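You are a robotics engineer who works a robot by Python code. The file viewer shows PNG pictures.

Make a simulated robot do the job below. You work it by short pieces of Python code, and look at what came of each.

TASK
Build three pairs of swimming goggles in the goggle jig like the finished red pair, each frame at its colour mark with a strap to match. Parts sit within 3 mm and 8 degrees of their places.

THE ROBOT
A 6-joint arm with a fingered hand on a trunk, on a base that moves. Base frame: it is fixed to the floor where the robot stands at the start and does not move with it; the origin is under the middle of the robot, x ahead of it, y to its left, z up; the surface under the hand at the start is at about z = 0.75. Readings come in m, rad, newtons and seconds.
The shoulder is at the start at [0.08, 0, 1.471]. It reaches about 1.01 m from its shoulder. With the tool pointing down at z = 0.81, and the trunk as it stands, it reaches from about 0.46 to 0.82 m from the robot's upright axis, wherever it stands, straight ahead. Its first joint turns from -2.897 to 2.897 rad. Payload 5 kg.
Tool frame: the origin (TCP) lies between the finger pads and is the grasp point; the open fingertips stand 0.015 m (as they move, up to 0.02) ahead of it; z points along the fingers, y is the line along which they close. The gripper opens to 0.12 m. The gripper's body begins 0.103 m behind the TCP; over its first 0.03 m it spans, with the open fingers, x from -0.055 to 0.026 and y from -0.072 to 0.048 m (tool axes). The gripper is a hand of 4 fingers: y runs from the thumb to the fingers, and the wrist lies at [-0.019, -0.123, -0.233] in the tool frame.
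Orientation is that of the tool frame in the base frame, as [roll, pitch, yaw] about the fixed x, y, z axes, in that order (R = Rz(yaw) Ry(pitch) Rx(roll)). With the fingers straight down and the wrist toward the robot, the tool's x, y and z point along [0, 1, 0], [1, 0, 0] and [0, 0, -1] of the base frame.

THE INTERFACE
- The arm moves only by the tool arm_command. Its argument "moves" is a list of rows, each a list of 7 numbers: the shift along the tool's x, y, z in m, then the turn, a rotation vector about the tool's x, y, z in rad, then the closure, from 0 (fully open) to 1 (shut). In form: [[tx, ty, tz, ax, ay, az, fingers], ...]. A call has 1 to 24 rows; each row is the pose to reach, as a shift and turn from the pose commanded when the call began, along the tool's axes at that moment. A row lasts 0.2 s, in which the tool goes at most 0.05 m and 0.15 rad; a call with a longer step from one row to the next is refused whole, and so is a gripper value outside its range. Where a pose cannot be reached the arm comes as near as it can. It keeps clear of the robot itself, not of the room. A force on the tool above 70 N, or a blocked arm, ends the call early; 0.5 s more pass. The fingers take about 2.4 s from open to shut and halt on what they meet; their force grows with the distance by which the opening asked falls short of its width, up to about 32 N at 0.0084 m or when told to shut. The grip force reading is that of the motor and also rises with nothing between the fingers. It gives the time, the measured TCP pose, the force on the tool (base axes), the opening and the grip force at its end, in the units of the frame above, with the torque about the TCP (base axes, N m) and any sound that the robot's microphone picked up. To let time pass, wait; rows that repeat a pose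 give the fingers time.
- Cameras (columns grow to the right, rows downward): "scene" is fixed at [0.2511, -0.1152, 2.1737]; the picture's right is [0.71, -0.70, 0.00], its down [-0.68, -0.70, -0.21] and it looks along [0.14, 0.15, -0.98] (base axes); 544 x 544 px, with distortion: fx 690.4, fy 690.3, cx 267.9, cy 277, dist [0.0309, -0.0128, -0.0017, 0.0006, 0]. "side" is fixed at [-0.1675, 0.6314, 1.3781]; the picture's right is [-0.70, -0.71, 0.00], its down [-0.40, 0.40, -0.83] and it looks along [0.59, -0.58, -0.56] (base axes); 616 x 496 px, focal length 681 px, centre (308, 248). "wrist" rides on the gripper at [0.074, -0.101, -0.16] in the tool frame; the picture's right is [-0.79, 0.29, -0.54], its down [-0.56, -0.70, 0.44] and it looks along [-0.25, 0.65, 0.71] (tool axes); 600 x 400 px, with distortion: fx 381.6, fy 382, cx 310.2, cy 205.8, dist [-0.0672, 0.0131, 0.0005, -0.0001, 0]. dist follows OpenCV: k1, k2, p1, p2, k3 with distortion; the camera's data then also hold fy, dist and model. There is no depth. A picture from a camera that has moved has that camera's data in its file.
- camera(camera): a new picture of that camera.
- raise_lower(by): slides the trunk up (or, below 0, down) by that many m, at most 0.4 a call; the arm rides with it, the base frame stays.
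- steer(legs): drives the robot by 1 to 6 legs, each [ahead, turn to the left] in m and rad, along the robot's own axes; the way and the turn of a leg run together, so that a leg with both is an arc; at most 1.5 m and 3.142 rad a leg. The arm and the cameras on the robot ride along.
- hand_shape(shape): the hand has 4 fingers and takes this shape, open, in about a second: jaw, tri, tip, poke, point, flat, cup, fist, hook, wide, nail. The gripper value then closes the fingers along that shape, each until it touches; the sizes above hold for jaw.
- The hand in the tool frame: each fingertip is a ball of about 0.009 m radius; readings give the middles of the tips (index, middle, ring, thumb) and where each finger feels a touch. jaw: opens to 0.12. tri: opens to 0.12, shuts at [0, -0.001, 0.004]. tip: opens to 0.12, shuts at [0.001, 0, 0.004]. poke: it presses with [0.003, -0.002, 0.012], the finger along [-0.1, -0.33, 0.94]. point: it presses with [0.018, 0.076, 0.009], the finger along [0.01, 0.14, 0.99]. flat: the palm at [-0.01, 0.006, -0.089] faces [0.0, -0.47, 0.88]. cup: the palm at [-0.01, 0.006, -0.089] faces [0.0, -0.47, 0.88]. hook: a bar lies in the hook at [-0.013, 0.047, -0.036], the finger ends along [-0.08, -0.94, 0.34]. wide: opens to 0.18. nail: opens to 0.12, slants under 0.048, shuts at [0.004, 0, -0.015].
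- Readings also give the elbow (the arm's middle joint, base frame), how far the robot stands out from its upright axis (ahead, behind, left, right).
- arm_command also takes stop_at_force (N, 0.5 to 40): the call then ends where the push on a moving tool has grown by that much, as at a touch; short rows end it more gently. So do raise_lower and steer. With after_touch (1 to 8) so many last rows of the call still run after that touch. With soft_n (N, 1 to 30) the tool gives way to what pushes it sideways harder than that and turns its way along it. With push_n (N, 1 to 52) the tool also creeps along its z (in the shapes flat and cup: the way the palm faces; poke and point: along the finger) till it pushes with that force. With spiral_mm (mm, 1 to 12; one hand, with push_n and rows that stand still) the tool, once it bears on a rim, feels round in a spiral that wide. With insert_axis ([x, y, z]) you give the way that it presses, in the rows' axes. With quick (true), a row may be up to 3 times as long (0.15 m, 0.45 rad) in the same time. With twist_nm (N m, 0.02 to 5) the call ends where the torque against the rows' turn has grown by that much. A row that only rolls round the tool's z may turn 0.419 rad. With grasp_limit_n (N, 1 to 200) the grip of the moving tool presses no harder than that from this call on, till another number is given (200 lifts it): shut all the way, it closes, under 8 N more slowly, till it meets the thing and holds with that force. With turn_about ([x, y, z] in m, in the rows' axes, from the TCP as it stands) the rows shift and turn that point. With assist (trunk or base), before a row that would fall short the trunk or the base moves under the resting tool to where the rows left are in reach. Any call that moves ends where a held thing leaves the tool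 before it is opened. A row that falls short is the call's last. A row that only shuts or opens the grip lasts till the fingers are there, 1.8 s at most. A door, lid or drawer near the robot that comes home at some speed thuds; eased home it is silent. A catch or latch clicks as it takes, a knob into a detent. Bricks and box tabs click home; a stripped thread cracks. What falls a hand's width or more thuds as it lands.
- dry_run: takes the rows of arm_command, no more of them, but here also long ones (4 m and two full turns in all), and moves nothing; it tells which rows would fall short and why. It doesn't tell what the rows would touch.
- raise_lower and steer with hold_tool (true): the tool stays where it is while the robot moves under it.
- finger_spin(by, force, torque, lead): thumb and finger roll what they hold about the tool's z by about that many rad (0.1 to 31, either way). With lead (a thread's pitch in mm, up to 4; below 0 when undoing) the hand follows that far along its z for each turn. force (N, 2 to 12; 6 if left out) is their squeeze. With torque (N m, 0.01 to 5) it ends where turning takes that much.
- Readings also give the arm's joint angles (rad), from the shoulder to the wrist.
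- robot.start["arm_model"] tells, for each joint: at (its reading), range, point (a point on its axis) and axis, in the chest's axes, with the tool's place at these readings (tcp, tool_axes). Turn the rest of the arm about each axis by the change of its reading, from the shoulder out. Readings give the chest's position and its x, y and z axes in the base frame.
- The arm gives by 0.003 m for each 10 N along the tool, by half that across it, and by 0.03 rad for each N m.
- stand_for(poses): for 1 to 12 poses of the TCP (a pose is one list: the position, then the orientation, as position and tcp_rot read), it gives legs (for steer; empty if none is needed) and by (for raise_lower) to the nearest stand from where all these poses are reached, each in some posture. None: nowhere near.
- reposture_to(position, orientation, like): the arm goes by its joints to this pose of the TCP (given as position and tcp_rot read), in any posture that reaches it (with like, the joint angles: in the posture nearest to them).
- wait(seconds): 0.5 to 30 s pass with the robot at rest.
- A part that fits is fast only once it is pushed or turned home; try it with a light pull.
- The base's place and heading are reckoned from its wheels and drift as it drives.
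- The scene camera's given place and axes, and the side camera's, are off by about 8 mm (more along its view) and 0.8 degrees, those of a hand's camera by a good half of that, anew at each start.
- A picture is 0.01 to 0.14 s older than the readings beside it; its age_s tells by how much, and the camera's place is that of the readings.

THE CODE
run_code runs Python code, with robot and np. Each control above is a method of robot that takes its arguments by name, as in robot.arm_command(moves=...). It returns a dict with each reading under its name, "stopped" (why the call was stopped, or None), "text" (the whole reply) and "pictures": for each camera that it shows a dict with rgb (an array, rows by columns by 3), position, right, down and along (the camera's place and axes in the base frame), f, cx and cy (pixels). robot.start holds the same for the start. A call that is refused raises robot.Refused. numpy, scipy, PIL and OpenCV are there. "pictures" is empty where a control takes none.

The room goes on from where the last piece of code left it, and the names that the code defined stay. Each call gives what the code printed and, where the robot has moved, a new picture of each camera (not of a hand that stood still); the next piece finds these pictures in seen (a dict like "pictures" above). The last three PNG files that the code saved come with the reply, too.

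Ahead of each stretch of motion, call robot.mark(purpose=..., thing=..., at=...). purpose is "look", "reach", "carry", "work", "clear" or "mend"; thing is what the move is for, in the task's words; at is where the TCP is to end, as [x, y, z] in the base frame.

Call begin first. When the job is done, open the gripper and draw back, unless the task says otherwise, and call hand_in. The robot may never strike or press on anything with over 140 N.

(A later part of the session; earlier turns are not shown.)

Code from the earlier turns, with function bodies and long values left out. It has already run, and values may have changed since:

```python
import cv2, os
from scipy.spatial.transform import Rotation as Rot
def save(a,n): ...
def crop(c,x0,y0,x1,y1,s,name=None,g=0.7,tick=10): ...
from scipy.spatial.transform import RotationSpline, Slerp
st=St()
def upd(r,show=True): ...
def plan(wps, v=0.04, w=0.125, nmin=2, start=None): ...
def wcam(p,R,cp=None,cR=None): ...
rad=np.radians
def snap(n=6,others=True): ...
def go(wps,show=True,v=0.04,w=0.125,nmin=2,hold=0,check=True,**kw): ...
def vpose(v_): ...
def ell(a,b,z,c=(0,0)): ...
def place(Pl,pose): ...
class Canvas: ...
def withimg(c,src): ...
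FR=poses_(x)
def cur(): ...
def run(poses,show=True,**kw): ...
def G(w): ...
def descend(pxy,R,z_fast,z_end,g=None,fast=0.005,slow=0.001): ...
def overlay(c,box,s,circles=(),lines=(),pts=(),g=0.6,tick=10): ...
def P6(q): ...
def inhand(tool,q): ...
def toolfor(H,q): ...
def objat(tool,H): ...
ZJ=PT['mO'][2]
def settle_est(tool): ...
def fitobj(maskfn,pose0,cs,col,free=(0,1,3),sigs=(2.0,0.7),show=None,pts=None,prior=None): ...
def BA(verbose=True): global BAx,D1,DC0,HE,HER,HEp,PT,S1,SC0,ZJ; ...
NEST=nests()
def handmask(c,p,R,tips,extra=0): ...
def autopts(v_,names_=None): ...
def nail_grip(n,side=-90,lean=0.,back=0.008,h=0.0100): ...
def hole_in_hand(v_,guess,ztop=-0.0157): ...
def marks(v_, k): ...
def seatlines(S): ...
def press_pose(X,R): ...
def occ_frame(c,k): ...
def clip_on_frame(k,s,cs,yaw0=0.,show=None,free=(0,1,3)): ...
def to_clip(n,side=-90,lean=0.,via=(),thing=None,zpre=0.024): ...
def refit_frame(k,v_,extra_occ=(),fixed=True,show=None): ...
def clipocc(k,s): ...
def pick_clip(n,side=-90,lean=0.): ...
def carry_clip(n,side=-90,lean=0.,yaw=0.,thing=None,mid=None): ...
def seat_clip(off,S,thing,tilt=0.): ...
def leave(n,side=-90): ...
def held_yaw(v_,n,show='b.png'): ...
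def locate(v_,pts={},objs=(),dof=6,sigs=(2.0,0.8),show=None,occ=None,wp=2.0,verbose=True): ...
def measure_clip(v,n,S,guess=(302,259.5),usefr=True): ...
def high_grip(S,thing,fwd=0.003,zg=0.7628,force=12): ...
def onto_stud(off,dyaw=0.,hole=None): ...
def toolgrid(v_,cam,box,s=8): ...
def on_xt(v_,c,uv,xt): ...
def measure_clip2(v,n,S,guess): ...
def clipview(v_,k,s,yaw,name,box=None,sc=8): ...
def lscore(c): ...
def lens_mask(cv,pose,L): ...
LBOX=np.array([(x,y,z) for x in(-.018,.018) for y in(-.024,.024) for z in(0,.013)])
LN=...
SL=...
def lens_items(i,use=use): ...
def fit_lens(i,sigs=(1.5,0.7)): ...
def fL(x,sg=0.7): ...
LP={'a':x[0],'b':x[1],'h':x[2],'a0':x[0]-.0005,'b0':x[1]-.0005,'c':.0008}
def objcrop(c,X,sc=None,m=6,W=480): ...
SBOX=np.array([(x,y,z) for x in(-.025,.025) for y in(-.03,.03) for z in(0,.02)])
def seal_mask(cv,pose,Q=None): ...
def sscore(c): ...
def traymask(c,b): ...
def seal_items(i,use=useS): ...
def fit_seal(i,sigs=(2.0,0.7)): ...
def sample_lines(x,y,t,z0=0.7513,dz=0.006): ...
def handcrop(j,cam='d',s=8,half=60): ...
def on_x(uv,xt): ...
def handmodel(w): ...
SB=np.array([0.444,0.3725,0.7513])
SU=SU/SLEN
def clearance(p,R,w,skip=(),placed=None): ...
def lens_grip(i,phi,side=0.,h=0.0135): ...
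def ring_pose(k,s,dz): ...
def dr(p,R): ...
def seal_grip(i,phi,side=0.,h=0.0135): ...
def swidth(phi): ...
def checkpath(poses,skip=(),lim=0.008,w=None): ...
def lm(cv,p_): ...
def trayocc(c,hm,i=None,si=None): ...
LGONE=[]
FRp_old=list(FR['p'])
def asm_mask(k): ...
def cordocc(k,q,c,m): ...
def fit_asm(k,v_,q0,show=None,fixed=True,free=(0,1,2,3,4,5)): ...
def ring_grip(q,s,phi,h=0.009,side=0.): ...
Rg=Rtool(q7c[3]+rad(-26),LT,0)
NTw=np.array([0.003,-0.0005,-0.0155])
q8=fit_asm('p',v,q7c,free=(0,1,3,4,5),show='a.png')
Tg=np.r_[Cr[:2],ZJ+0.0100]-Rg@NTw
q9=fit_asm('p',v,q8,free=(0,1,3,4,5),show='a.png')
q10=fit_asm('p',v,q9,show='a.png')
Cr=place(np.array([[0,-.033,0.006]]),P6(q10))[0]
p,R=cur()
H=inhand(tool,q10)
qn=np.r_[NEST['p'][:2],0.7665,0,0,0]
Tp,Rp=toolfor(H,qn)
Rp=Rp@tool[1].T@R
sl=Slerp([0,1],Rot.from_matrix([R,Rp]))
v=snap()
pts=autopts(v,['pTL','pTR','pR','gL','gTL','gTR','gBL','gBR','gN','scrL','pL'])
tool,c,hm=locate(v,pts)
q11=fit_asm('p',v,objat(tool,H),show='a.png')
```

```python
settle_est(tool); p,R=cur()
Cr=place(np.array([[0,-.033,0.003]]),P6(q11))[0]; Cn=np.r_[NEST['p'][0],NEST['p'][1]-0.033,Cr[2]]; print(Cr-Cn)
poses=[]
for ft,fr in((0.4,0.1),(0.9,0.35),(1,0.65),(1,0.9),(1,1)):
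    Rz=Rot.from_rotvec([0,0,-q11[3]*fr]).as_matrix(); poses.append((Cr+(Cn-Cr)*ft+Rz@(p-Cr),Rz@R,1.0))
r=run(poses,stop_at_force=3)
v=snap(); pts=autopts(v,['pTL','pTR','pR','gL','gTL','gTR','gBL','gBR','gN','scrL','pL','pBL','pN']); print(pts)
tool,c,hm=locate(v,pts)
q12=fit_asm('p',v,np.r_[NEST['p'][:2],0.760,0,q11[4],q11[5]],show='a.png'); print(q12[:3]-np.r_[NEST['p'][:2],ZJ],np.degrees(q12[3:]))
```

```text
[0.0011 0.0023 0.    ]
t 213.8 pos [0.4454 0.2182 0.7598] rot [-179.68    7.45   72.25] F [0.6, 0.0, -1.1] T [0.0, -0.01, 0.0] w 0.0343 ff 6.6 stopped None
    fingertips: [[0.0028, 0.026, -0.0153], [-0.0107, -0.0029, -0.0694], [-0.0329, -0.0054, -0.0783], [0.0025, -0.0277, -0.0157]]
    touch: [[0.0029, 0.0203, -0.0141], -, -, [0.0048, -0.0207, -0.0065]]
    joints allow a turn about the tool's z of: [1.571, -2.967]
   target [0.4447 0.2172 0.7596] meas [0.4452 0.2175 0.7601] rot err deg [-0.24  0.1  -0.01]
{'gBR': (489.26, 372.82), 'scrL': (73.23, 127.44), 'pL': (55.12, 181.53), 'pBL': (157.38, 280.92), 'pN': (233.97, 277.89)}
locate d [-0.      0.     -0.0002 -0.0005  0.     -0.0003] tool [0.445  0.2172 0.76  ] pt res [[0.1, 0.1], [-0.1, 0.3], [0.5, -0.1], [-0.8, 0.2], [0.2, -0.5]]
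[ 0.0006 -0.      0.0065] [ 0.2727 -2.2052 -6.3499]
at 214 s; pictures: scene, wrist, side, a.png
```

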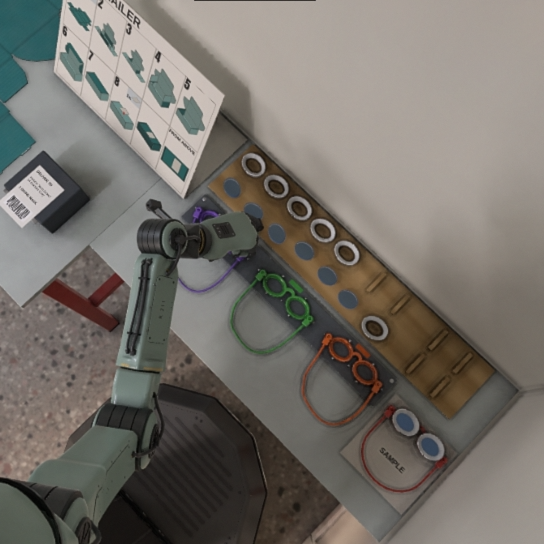

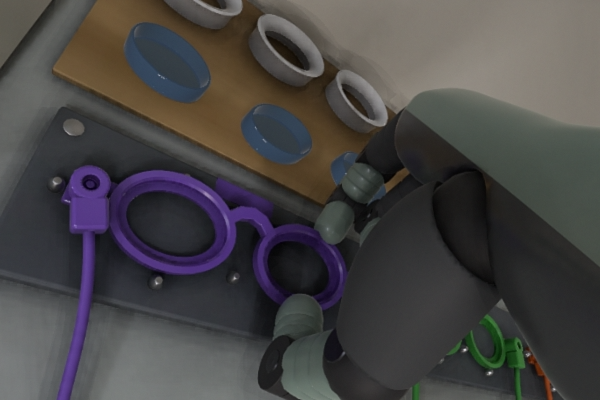

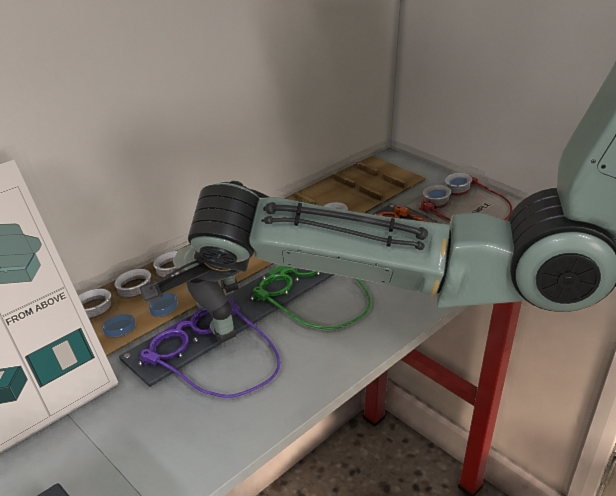

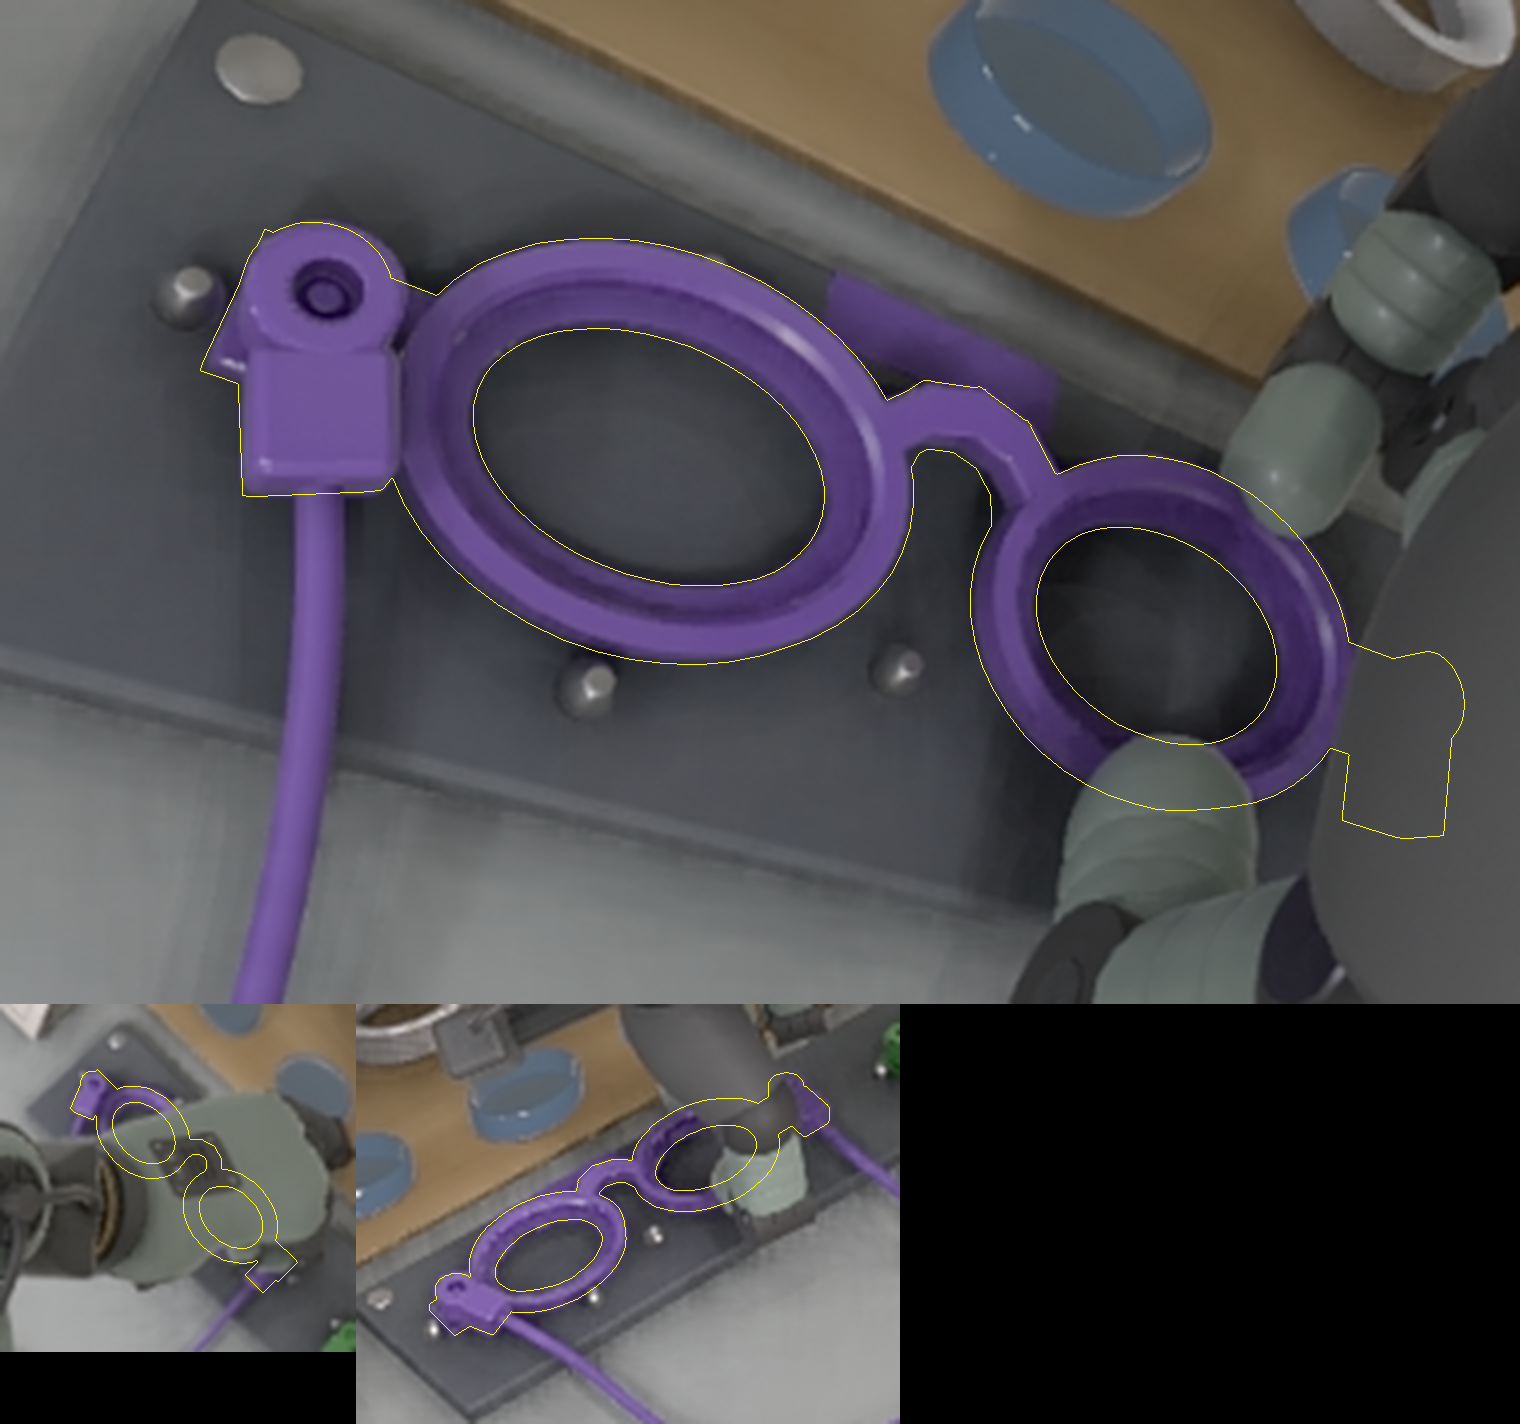

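```python
settle_est(tool); p,R=cur()
Cr=place(np.array([[0,-.033,0.003]]),P6(q12))[0]
poses=[]
for f_,dz_ in((0.4,0.001),(0.8,0.002),(1,0.003),(1,0.004),(1,0.005),(1,0.006)):
    Rz=Rot.from_rotvec(np.array([rad(1.2),rad(3.5),0])*f_).as_matrix(); poses.append((Cr+[-0.0002*f_,0,-dz_]+Rz@(p-Cr),Rz@R,1.0))
r=run(poses,stop_at_force=2)
v=snap(); v['p'],v['R']=st.m; pts=autopts(v,['pTL','pTR','pR','gL','gTL','gTR','gBL','gBR','gN','scrL','pL','pBL','pN']); print(pts)
tool,c,hm=locate(v,pts)
q13=fit_asm('p',v,np.r_[NEST['p'][:2],0.758,0,0,rad(-2)],show='a.png'); print(q13[:3]-np.r_[NEST['p'][:2],ZJ],np.degrees(q13[3:]))
```

```text
t 215.8 pos [0.4443 0.2179 0.7551] rot [-175.96    7.33   72.65] F [1.0, 1.3, 1.0] T [-0.02, 0.04, 0.02] w 0.0343 ff 7.2 stopped stopped in row 6: the force on the tool changed by as much as was asked; the commanded pose now lies on the row's line, as far along as the tool got
    fingertips: [[0.0028, 0.026, -0.0153], [-0.0107, -0.0029, -0.0694], [-0.0329, -0.0054, -0.0783], [0.0025, -0.0277, -0.0157]]
    touch: [[0.0031, 0.0197, -0.0136], -, -, [0.0051, -0.0214, -0.0076]]
    joints allow a turn about the tool's z of: [1.396, -2.618]
    stopped in row 6: the force on the tool changed by as much as was asked; the commanded pose now lies on the row's line, as far along as the tool got
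   target [0.4444 0.2173 0.7539] meas [0.4448 0.2176 0.7557] rot err deg [-0.03  0.   -0.02]
{'pTL': (191.31, 174.46), 'gBR': (498.64, 373.47), 'gN': (473.41, 349.8), 'scrL': (77.08, 123.45), 'pL': (58.05, 180.02), 'pBL': (159.68, 280.73), 'pN': (237.75, 277.18)}
locate d [-0.      0.0003 -0.0003 -0.0008  0.0002  0.0015] tool [0.4449 0.2178 0.7556] pt res [[-0.1, 0.0], [-0.0, -0.3], [0.1, 0.0], [-0.2, 0.5], [0.1, -0.0], [-0.5, 0.1], [0.6, -0.6]]
[0.0005 0.0005 0.0037] [ 0.4834 -0.0708 -2.8118]
at 216 s; pictures: scene, wrist, side, a.png
```

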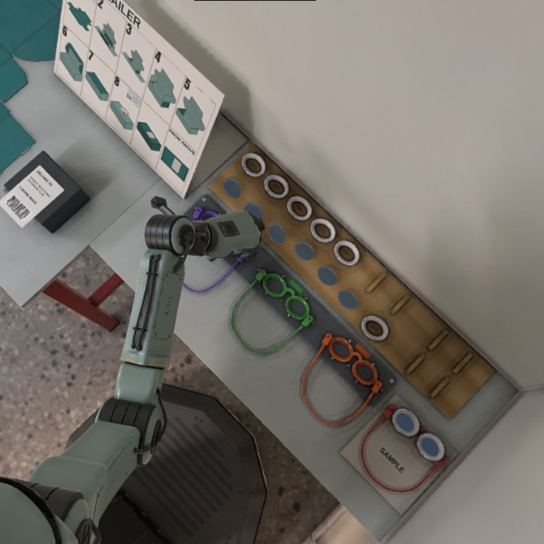

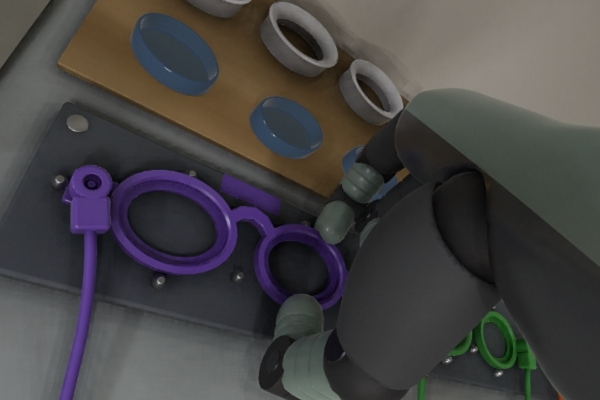

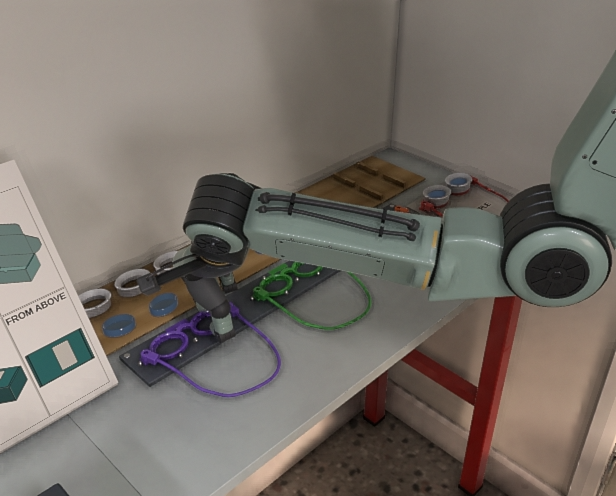

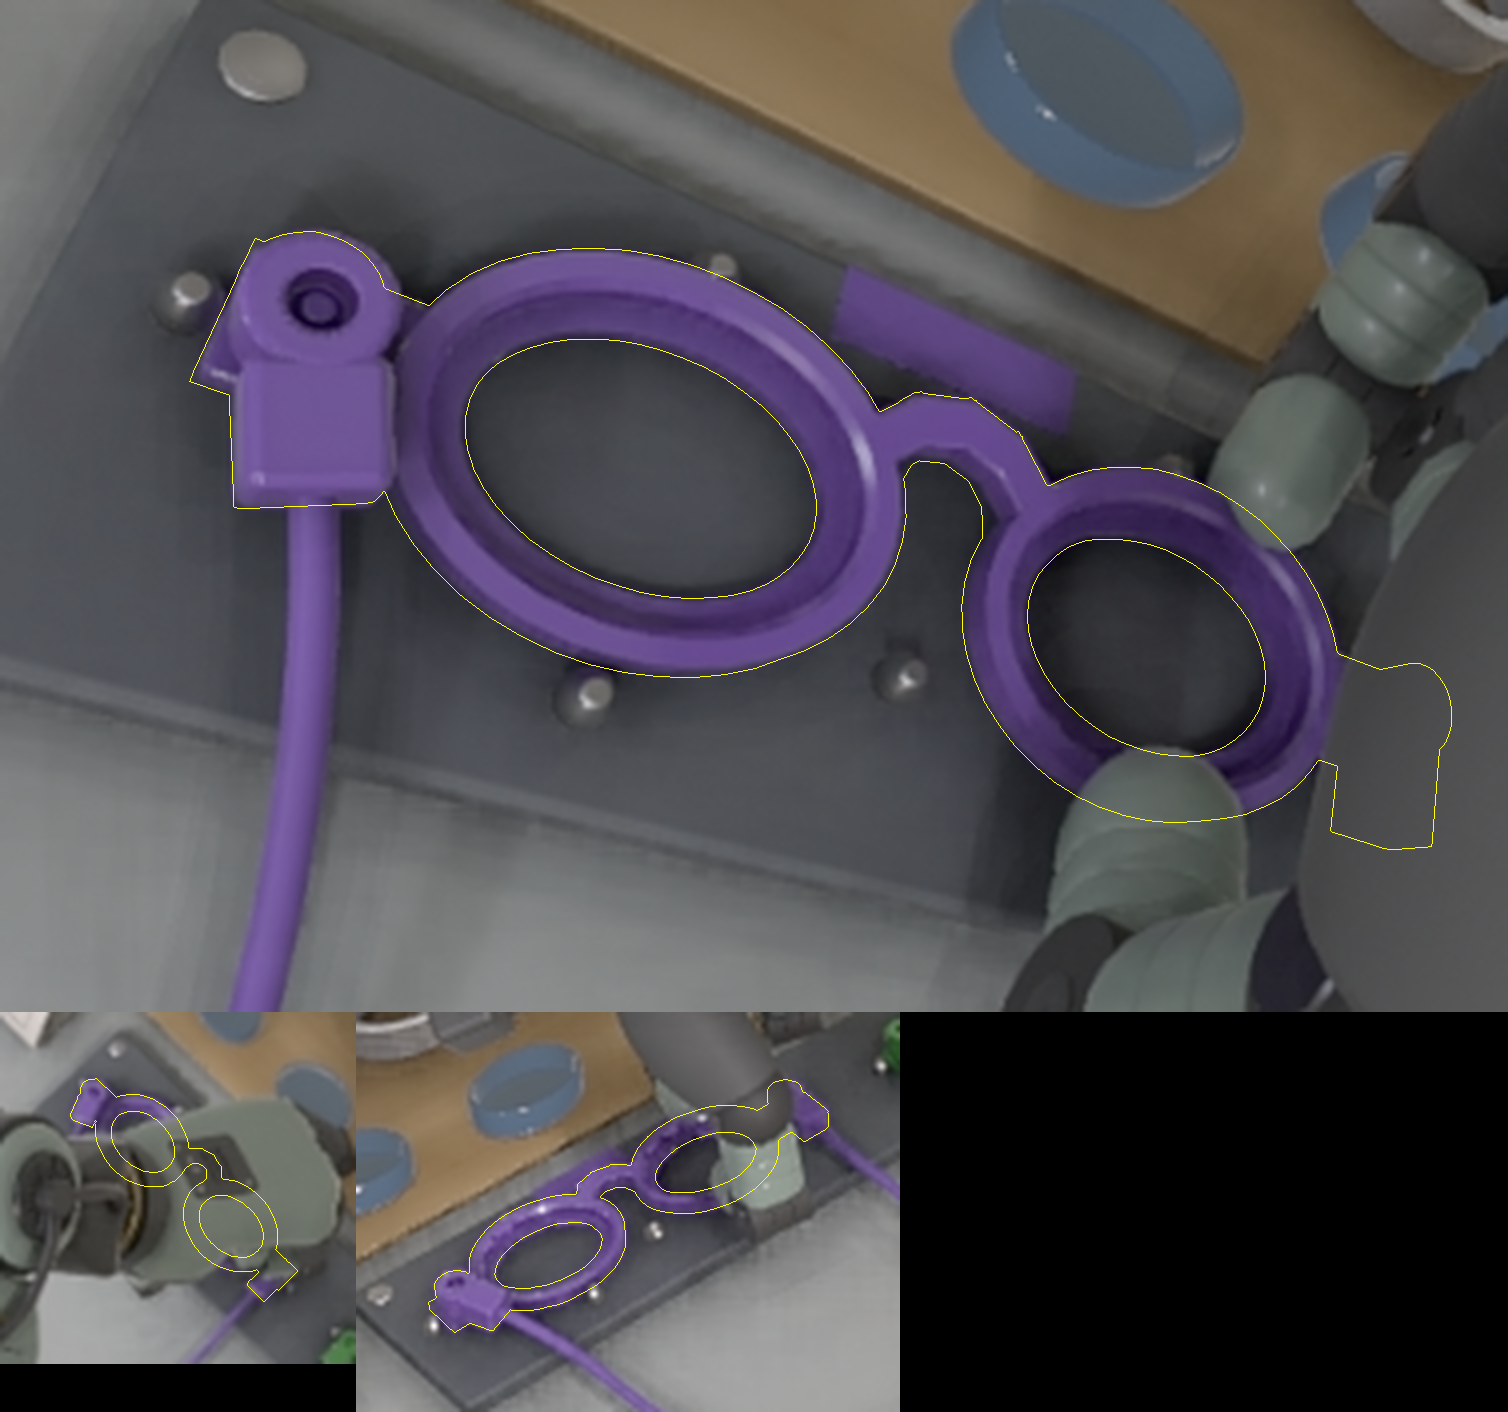

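```python
st.est=(tool[0]-[0,0,0.0005],cur()[1]); p,R=cur()
Tg,Rg=lens_grip(0,-22,8); sl=Slerp([0,1],Rot.from_matrix([R,Rg]))
M=np.array([0.470,0.262,0.803]); Rm=sl(0.6).as_matrix(); go_=G(0.048)
robot.mark(purpose='clear',thing='purple frame',at=list(M))
poses=[(p,R,go_),(p+[0,0,0.001],R,go_),(p+[0,0,0.006],R,go_),(p+[0,0,0.018],R,go_),(np.r_[.85*p[:2]+.15*M[:2],0.790],sl(0.15).as_matrix(),go_),(np.r_[.4*p[:2]+.6*M[:2],0.800],sl(0.35).as_matrix(),G(0.056)),(np.r_[.1*p[:2]+.9*M[:2],0.803],sl(0.52).as_matrix(),G(0.064)),(M,Rm,G(0.07))]
r=run(poses)
est=cur(); r=robot.hand_shape(shape='tip'); upd(r,True); st.est=est; st.g=0.
v=snap(); pts=autopts(v); print(pts)
tool,c,hm=locate(v,pts)
q14=fit_asm('p',v,np.r_[NEST['p'][:2],0.757,0,0,0],show='a.png'); print(q14[:3]-np.r_[NEST['p'][:2],ZJ],np.degrees(q14[3:]))
```

```text
t 218.7 pos [0.4702 0.2629 0.802 ] rot [-179.97   -1.83   61.19] F [0.5, -0.2, 0.6] T [-0.03, 0.0, -0.01] w 0.0672 ff 0.1 stopped None
    fingertips: [[0.0003, 0.0427, 0.0026], [-0.0105, -0.0034, -0.0561], [-0.0328, -0.0073, -0.0664], [-0.0001, -0.0433, 0.0013]]
    joints allow a turn about the tool's z of: [1.745, -3.316]
   target [0.47  0.262 0.803] meas [0.4693 0.2622 0.8024] rot err deg [ 0.27  0.09 -0.03]
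t 219.6 pos [0.4701 0.2624 0.802 ] rot [-179.97   -1.83   61.19] F [-1.2, -0.1, -0.5] T [0.0, -0.03, 0.0] w 0.1161 ff 0.0 stopped None
    fingertips: [[0.0012, 0.0637, 0.0052], [-0.0105, -0.0034, -0.0561], [-0.0328, -0.0073, -0.0664], [0.0, -0.0691, 0.0012]]
{'pL': (131.98, 342.25), 'pTL': (222.17, 294.89), 'pTR': (319.41, 298.08), 'pBL': (224.51, 391.24), 'gBL': (461.18, 365.83), 'gN': (481.94, 347.58), 'gBR': (508.49, 359.62)}
locate d [ 0.0004 -0.0002 -0.0002 -0.0005  0.0001  0.0019] tool [0.4694 0.2611 0.8023] pt res [[-0.1, 0.2], [-0.1, 0.6], [0.0, 0.7], [0.1, -0.7], [0.1, -0.7], [-0.0, 0.0], [0.0, -0.4]]
[-0.0002  0.0008  0.0013] [0.0606 0.6787 1.7316]
at 220 s; pictures: scene, wrist, side, a.png
```

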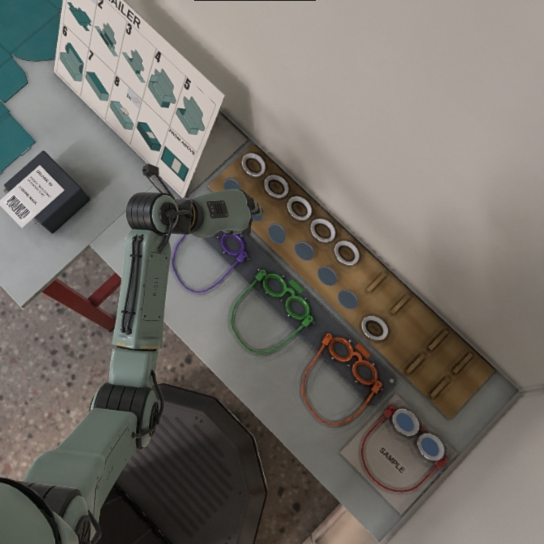

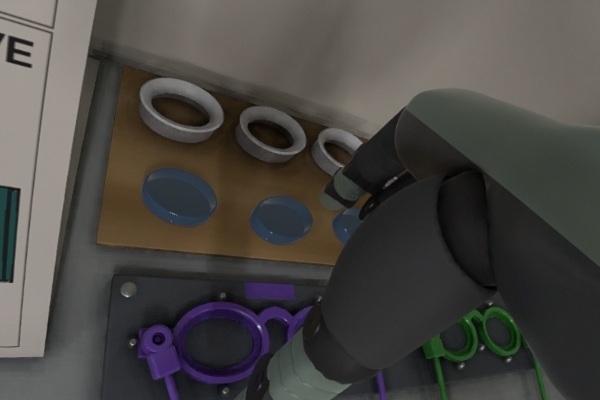

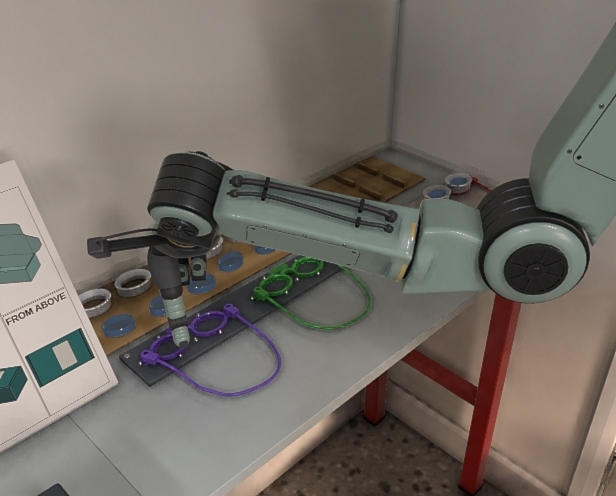

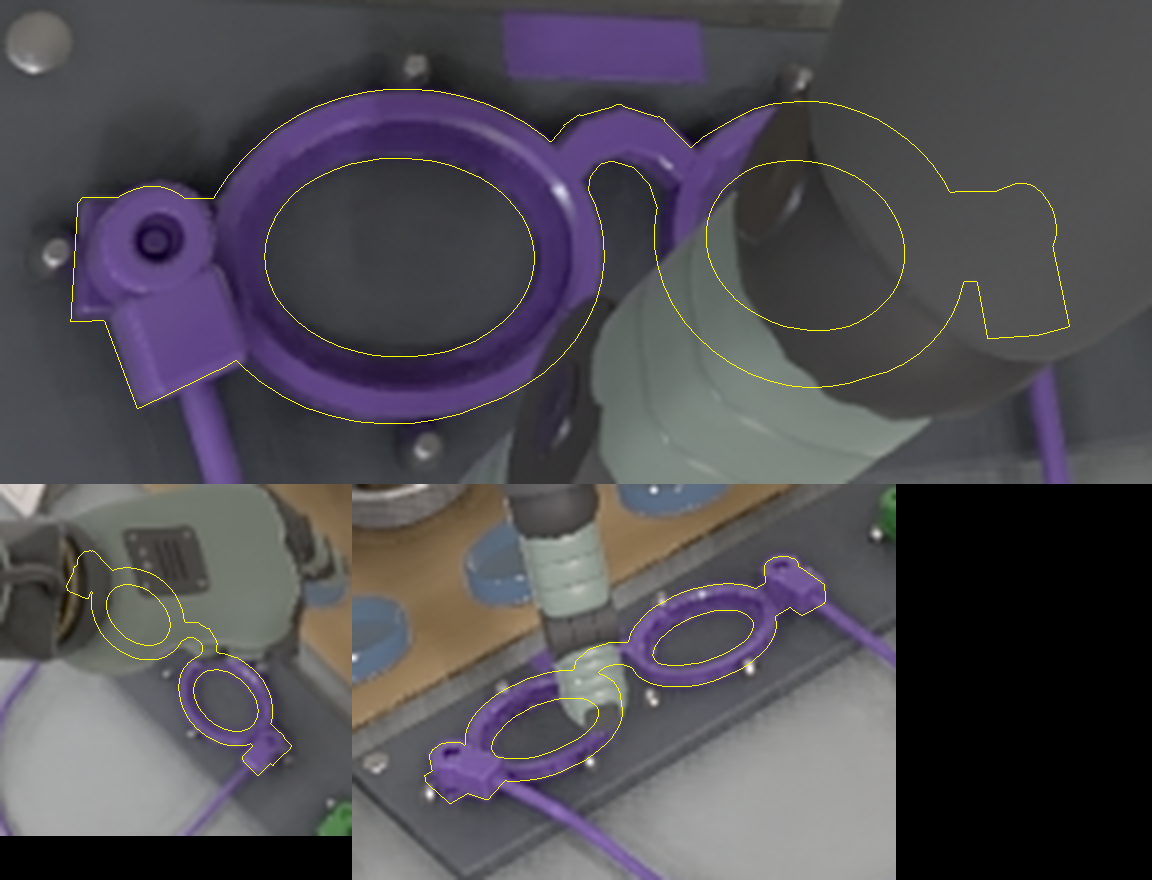

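```python
q_=fit_asm('p',v,np.r_[NEST['p'][:2],ZJ+0.0005,0,0,0],free=(0,1,3)); FR['p']=[q_[0],q_[1],ZJ,q_[3]]; print(FR['p'],FRp_old)
for i in (0,1):
    q=fitobj(lm,LN[i],[(c,trayocc(c,v['hm'],i))],lscore,pts=LBOX,prior=[.003,.003,.003,.1,1,1]); print(i,q[:2]-LN[i][:2],np.degrees(q[3]-LN[i][3]))
settle_est(tool)
def signocc(c):
    cv=Canvas(c,(0,0,600,400)); X=np.array([SB+u*SU+[0,y,0] for u in np.linspace(0,0.3,31) for y in np.linspace(-0.002,0.2,21)])
    X=X[((X-c['position'])@c['along'])>0.02]; d=(X-c['position']); X=X[(d@c['along'])/np.linalg.norm(d,axis=1)>0.62]
    if len(X)<3: return np.zeros((400,600),np.uint8)
    return cv2.dilate((cv.down(cv.poly(X))>0.2).astype(np.uint8),np.ones((9,9),np.uint8))
def look_part(kind,i):
    v=snap(); pts=autopts(v); tool,c,hm=locate(v,pts if len(pts)>1 else {},dof=3) if len(pts)>1 else (vpose(v),None,None)
    if c is None:
        c=withimg(wcam(tool[0],tool[1],HEp,HER),v['w']); v['c']=c; v['tool']=tool; v['hm']=handmask(None,None,None,v['tips'])
    so=signocc(c)
    if kind=='L': q0=LN[i]; q=fitobj(lm,q0,[(c,np.maximum(so,trayocc(c,v['hm'],i)))],lscore,pts=LBOX,show='b.png',prior=[.002,.002,.003,.03,1,1])
    else: q0=SL[i]; q=fitobj(lambda cv,p_:seal_mask(cv,p_),q0,[(c,np.maximum(so,trayocc(c,v['hm'],None,i)))],sscore,pts=SBOX,show='b.png',prior=[.002,.002,.003,.03,1,1])
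    d=q[:2]-np.array(q0[:2]); print(kind,i,'seen off by',d.round(4),np.degrees(q[3]-q0[3]).round(1))
    st.est=(tool[0]-np.r_[d,0],st.est[1]); return v
Tg,Rg=lens_grip(0,-22,8); p,R=cur(); sl=Slerp([0,1],Rot.from_matrix([R,Rg]))
wps=[(np.r_[0.45*p[:2]+0.55*Tg[:2],0.80],sl(0.6).as_matrix(),G(0.075)),(Tg+[0,0,0.019],Rg,G(0.041))]
print(checkpath(plan(wps,0.03),[('L',0)]))
robot.mark(purpose='reach',thing='lens',at=list(Tg))
r=go(wps,v=0.03)
v=look_part('L',0)
```

```text
[np.float64(0.44676150536798553), np.float64(0.2583844454976085), np.float64(0.7562408703826446), np.float64(-0.002070375971584073)] [np.float64(0.4470172604522898), np.float64(0.25785126296605354), np.float64(0.7562408703826446), np.float64(0.009357307232470006)]
0 [ 0.0003 -0.0002] -0.6180538017874828
1 [ 0.0004 -0.0001] -0.3086290962569527
{'sign': 0.0195, 'wall': 0.0665, 'part': 0.0202}
t 221.9 pos [0.5315 0.3151 0.7885] rot [178.02  -7.91  54.09] F [0.6, 0.8, 0.3] T [-0.03, 0.01, 0.0] w 0.0475 ff 0.1 stopped None
    fingertips: [[0.0013, 0.0318, 0.004], [-0.0107, -0.0045, -0.0553], [-0.0326, -0.0082, -0.0645], [-0.0004, -0.033, 0.0032]]
    joints allow a turn about the tool's z of: [0.873, -2.793]
   target [0.5329 0.3146 0.7879] meas [0.5317 0.3148 0.7888] rot err deg [-0.06  0.09  0.22]
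locate d [0.0007 0.     0.    ] tool [0.5328 0.3146 0.7888] pt res [[-0.2, 0.3], [0.2, -1.0]]
L 0 seen off by [0.0006 0.    ] 0.1
at 222 s; pictures: scene, wrist, side, b.png
```

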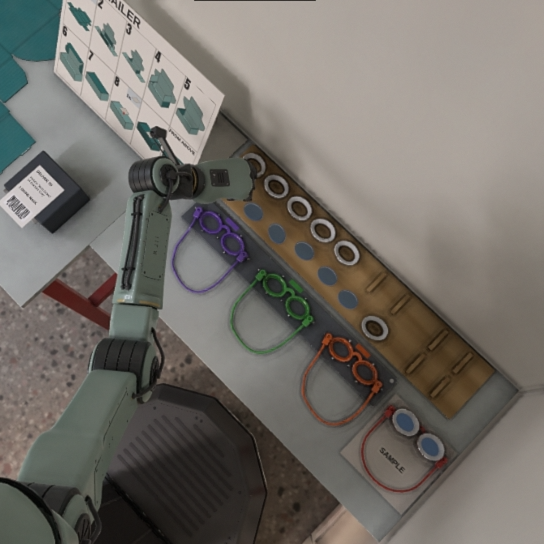

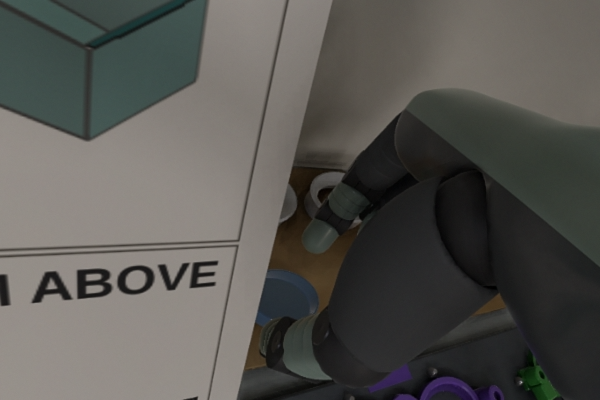

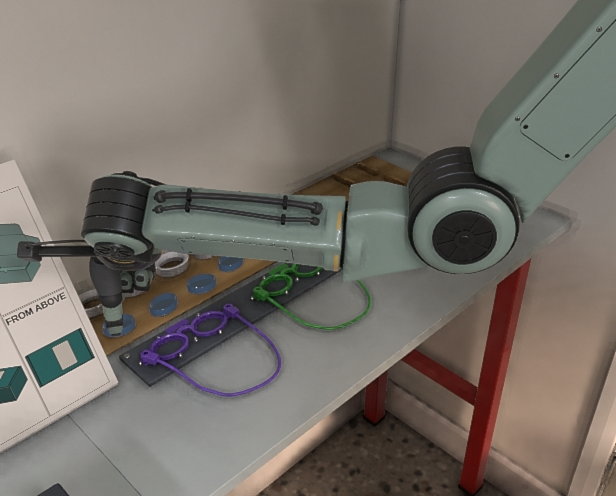

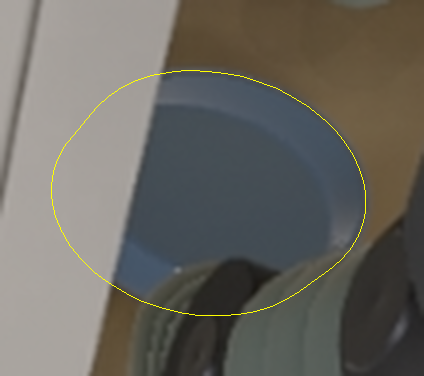

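```python
def pick_part(Tg,Rg,wmin,wmax,force=7,zt=0.7685):
    r=run(descend(Tg,Rg,zt+0.0035,zt-0.0025,fast=0.006,slow=0.0012),stop_at_force=2.0)
    z=st.m[0][2]; print('touch z',z)
    if abs(z-zt)>0.0028: raise RuntimeError('touch height off')
    st.est=(np.r_[Tg[:2],z-0.0003],Rg); p,R=cur()
    r=run([(p+[0,0,0.0003],R,1.0)]*2,grasp_limit_n=force)
    st.est=(np.r_[Tg[:2],st.m[0][2]-0.0003],Rg)
    if not wmin<r['gripper_width']<wmax: raise RuntimeError('bad grip')
    return r
r=pick_part(Tg,Rg,0.024,0.036)
v=snap(); save(crop(v['w'],220,170,400,380,5,None,0.5,10),'c.png')
```

```text
t 223.7 pos [0.5336 0.3157 0.7702] rot [178.02  -7.91  54.09] F [-0.3, 0.4, -0.6] T [0.04, -0.03, 0.01] w 0.0419 ff 0.2 stopped stopped in row 6: the force on the tool changed by as much as was asked; the commanded pose now lies on the row's line, as far along as the tool got
    fingertips: [[0.0001, 0.0296, 0.0058], [-0.012, -0.0052, -0.0558], [-0.0326, -0.0082, -0.0645], [-0.0001, -0.0307, 0.0028]]
    touch: [-, -, -, [-0.0064, -0.033, 0.0146]]
    joints allow a turn about the tool's z of: [0.698, -2.618]
    stopped in row 6: the force on the tool changed by as much as was asked; the commanded pose now lies on the row's line, as far along as the tool got
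   target [0.5329 0.3146 0.766 ] meas [0.5331 0.3157 0.7698] rot err deg [0.02 0.07 0.25]
touch z 0.7698228165356911
t 225.0 pos [0.5336 0.3158 0.7702] rot [178.02  -7.91  54.09] F [0.7, 0.2, -0.7] T [-0.01, -0.01, 0.03] w 0.0297 ff 7.2 stopped None
    fingertips: [[0.0011, 0.0213, 0.0057], [-0.0117, -0.0046, -0.0602], [-0.0329, -0.0084, -0.0697], [0.0009, -0.0245, 0.0033]]
    touch: [[0.0004, 0.0153, 0.0056], -, -, [0.0019, -0.0182, 0.0047]]
    joints allow a turn about the tool's z of: [0.698, -2.618]
   target [0.5329 0.3146 0.7698] meas [0.5332 0.3157 0.7699] rot err deg [-0.02  0.04  0.25]
at 225 s; pictures: scene, wrist, side, c.png
```

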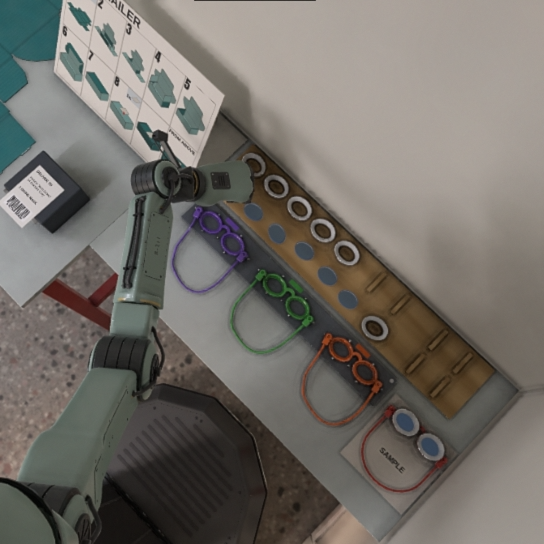

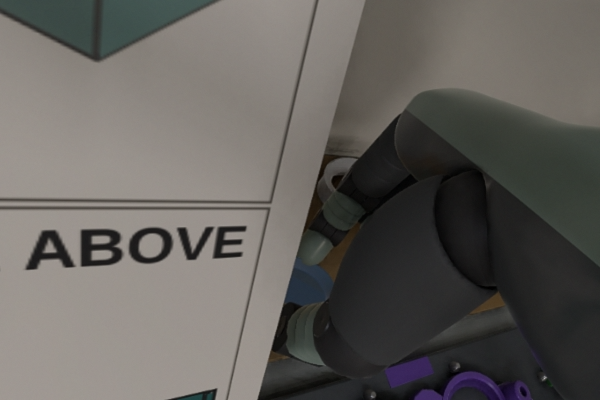

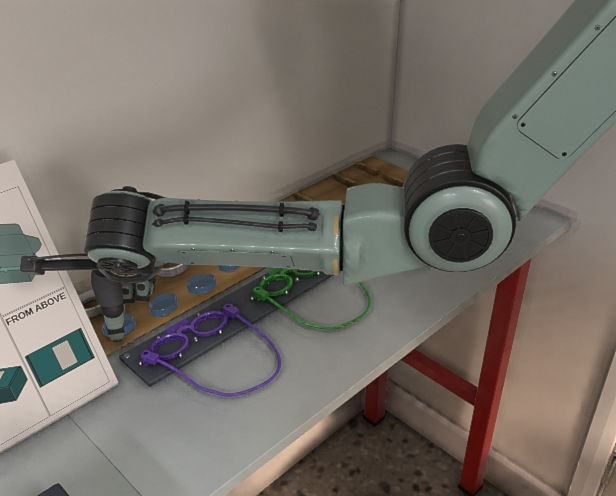

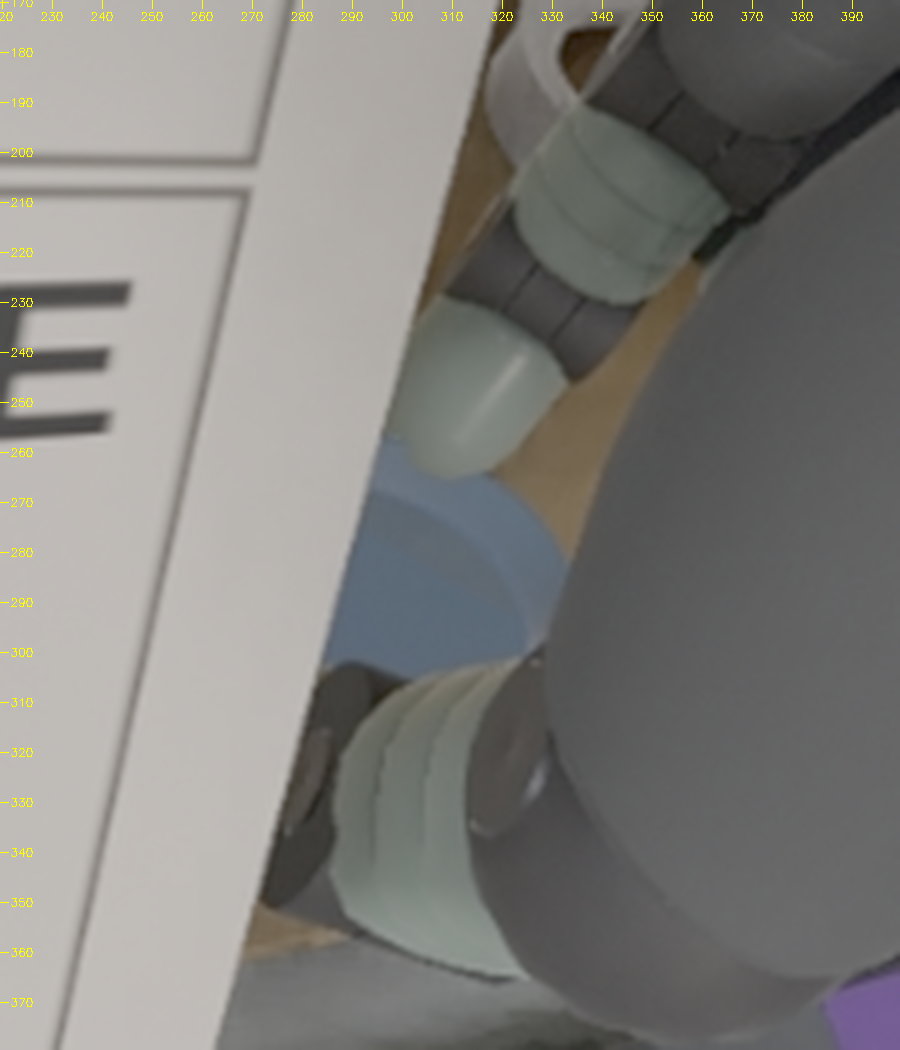

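```python
def carry_part(H,k,s,dz,hover,thing,zc=0.016):
    Tp,Rp=toolfor(H,ring_pose(k,s,dz)); p,R=cur(); sl=Slerp([0,1],Rot.from_matrix([R,Rp]))
    robot.mark(purpose='carry',thing=thing,at=list(Tp))
    Th=Tp+[0,0,hover]; zt=max(Th[2]+0.003,p[2]+zc)
    wps=[(np.r_[0.97*p[:2]+0.03*Th[:2],p[2]+0.6*(zt-p[2])],sl(0.02).as_matrix(),1),(np.r_[0.5*p[:2]+0.5*Th[:2],zt+0.003],sl(0.55).as_matrix(),1),(np.r_[0.06*p[:2]+0.94*Th[:2],Th[2]+0.003],sl(0.97).as_matrix(),1),(Th,Rp,1)]
    cp=checkpath(plan(wps,0.025),[('L',i) for i in LN]+[('S',i) for i in SL],w=0.04); print(cp); assert cp['sign']>0.008
    r=go(wps,v=0.025); return snap(),Tp,Rp
def touches(r=None):
    t=(st.r if r is None else r)['text']; 
    import re; L=re.findall(r'\[(-?[\d.]+), (-?[\d.]+), (-?[\d.]+)\]',t.split('touch:')[1].split('\n')[0]); return np.array(L,float)
H=inhand((np.r_[Tg[:2],0.7699],Rg),np.r_[LN[0][:2],0.7528,LN[0][3]]); print(H[0])
LGONE.append(0)
v,Tp,Rp=carry_part(H,'p',1,0.0015,0.0085,'lens')
pts=autopts(v); print(pts)
tool,c,hm=locate(v,pts)
qh=objat(tool,H); print(qh)
def lenslines(q): 
    P=P6(q); return [place(ell(LP['a'],LP['b'],0),P),place(ell(LP['a'],LP['b'],LP['h']),P)]
def ringlines2(k,s): return [place(ell(.0273,.0212,.006,(0,s*.033)),FR[k]),place(ell(.0226,.0166,.006,(0,s*.033)),FR[k])]
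save(overlay(c,(215,210,385,370),6,(),lenslines(qh),g=0.5),'a.png'); save(crop(c,215,210,385,370,6,None,0.5),'b.png')
```

```text
[-0.0015 -0.0013  0.017 ]
{'sign': 0.0198, 'wall': 0.0691, 'part': 1}
t 226.6 pos [0.4466 0.2919 0.7852] rot [178.08  -7.91  67.72] F [0.0, -0.8, 0.2] T [0.01, -0.04, 0.02] w 0.0297 ff 7.0 stopped None
    fingertips: [[0.0011, 0.0213, 0.0057], [-0.0108, -0.002, -0.0701], [-0.0328, -0.0052, -0.0785], [-0.0002, -0.0252, 0.0027]]
    touch: [[0.0003, 0.0151, 0.0064], -, -, [0.0006, -0.0177, 0.0051]]
    joints allow a turn about the tool's z of: [1.92, -3.84]
   target [0.4471 0.2903 0.7833] meas [0.4473 0.2909 0.785 ] rot err deg [-0.02  0.09 -0.18]
{'pL': (206.45, 287.52), 'gBL': (522.56, 354.98), 'scrL': (202.79, 244.33)}
locate d [ 0.0004  0.0006  0.0001 -0.0005  0.      0.0007] tool [0.4479 0.291  0.7846] pt res [[-0.6, -0.1], [0.1, -0.4], [0.2, 0.2]]
[ 0.4476  0.292   0.7675 -0.004  -0.0006  0.0011]
at 227 s; pictures: scene, wrist, side, a.png, b.png
```

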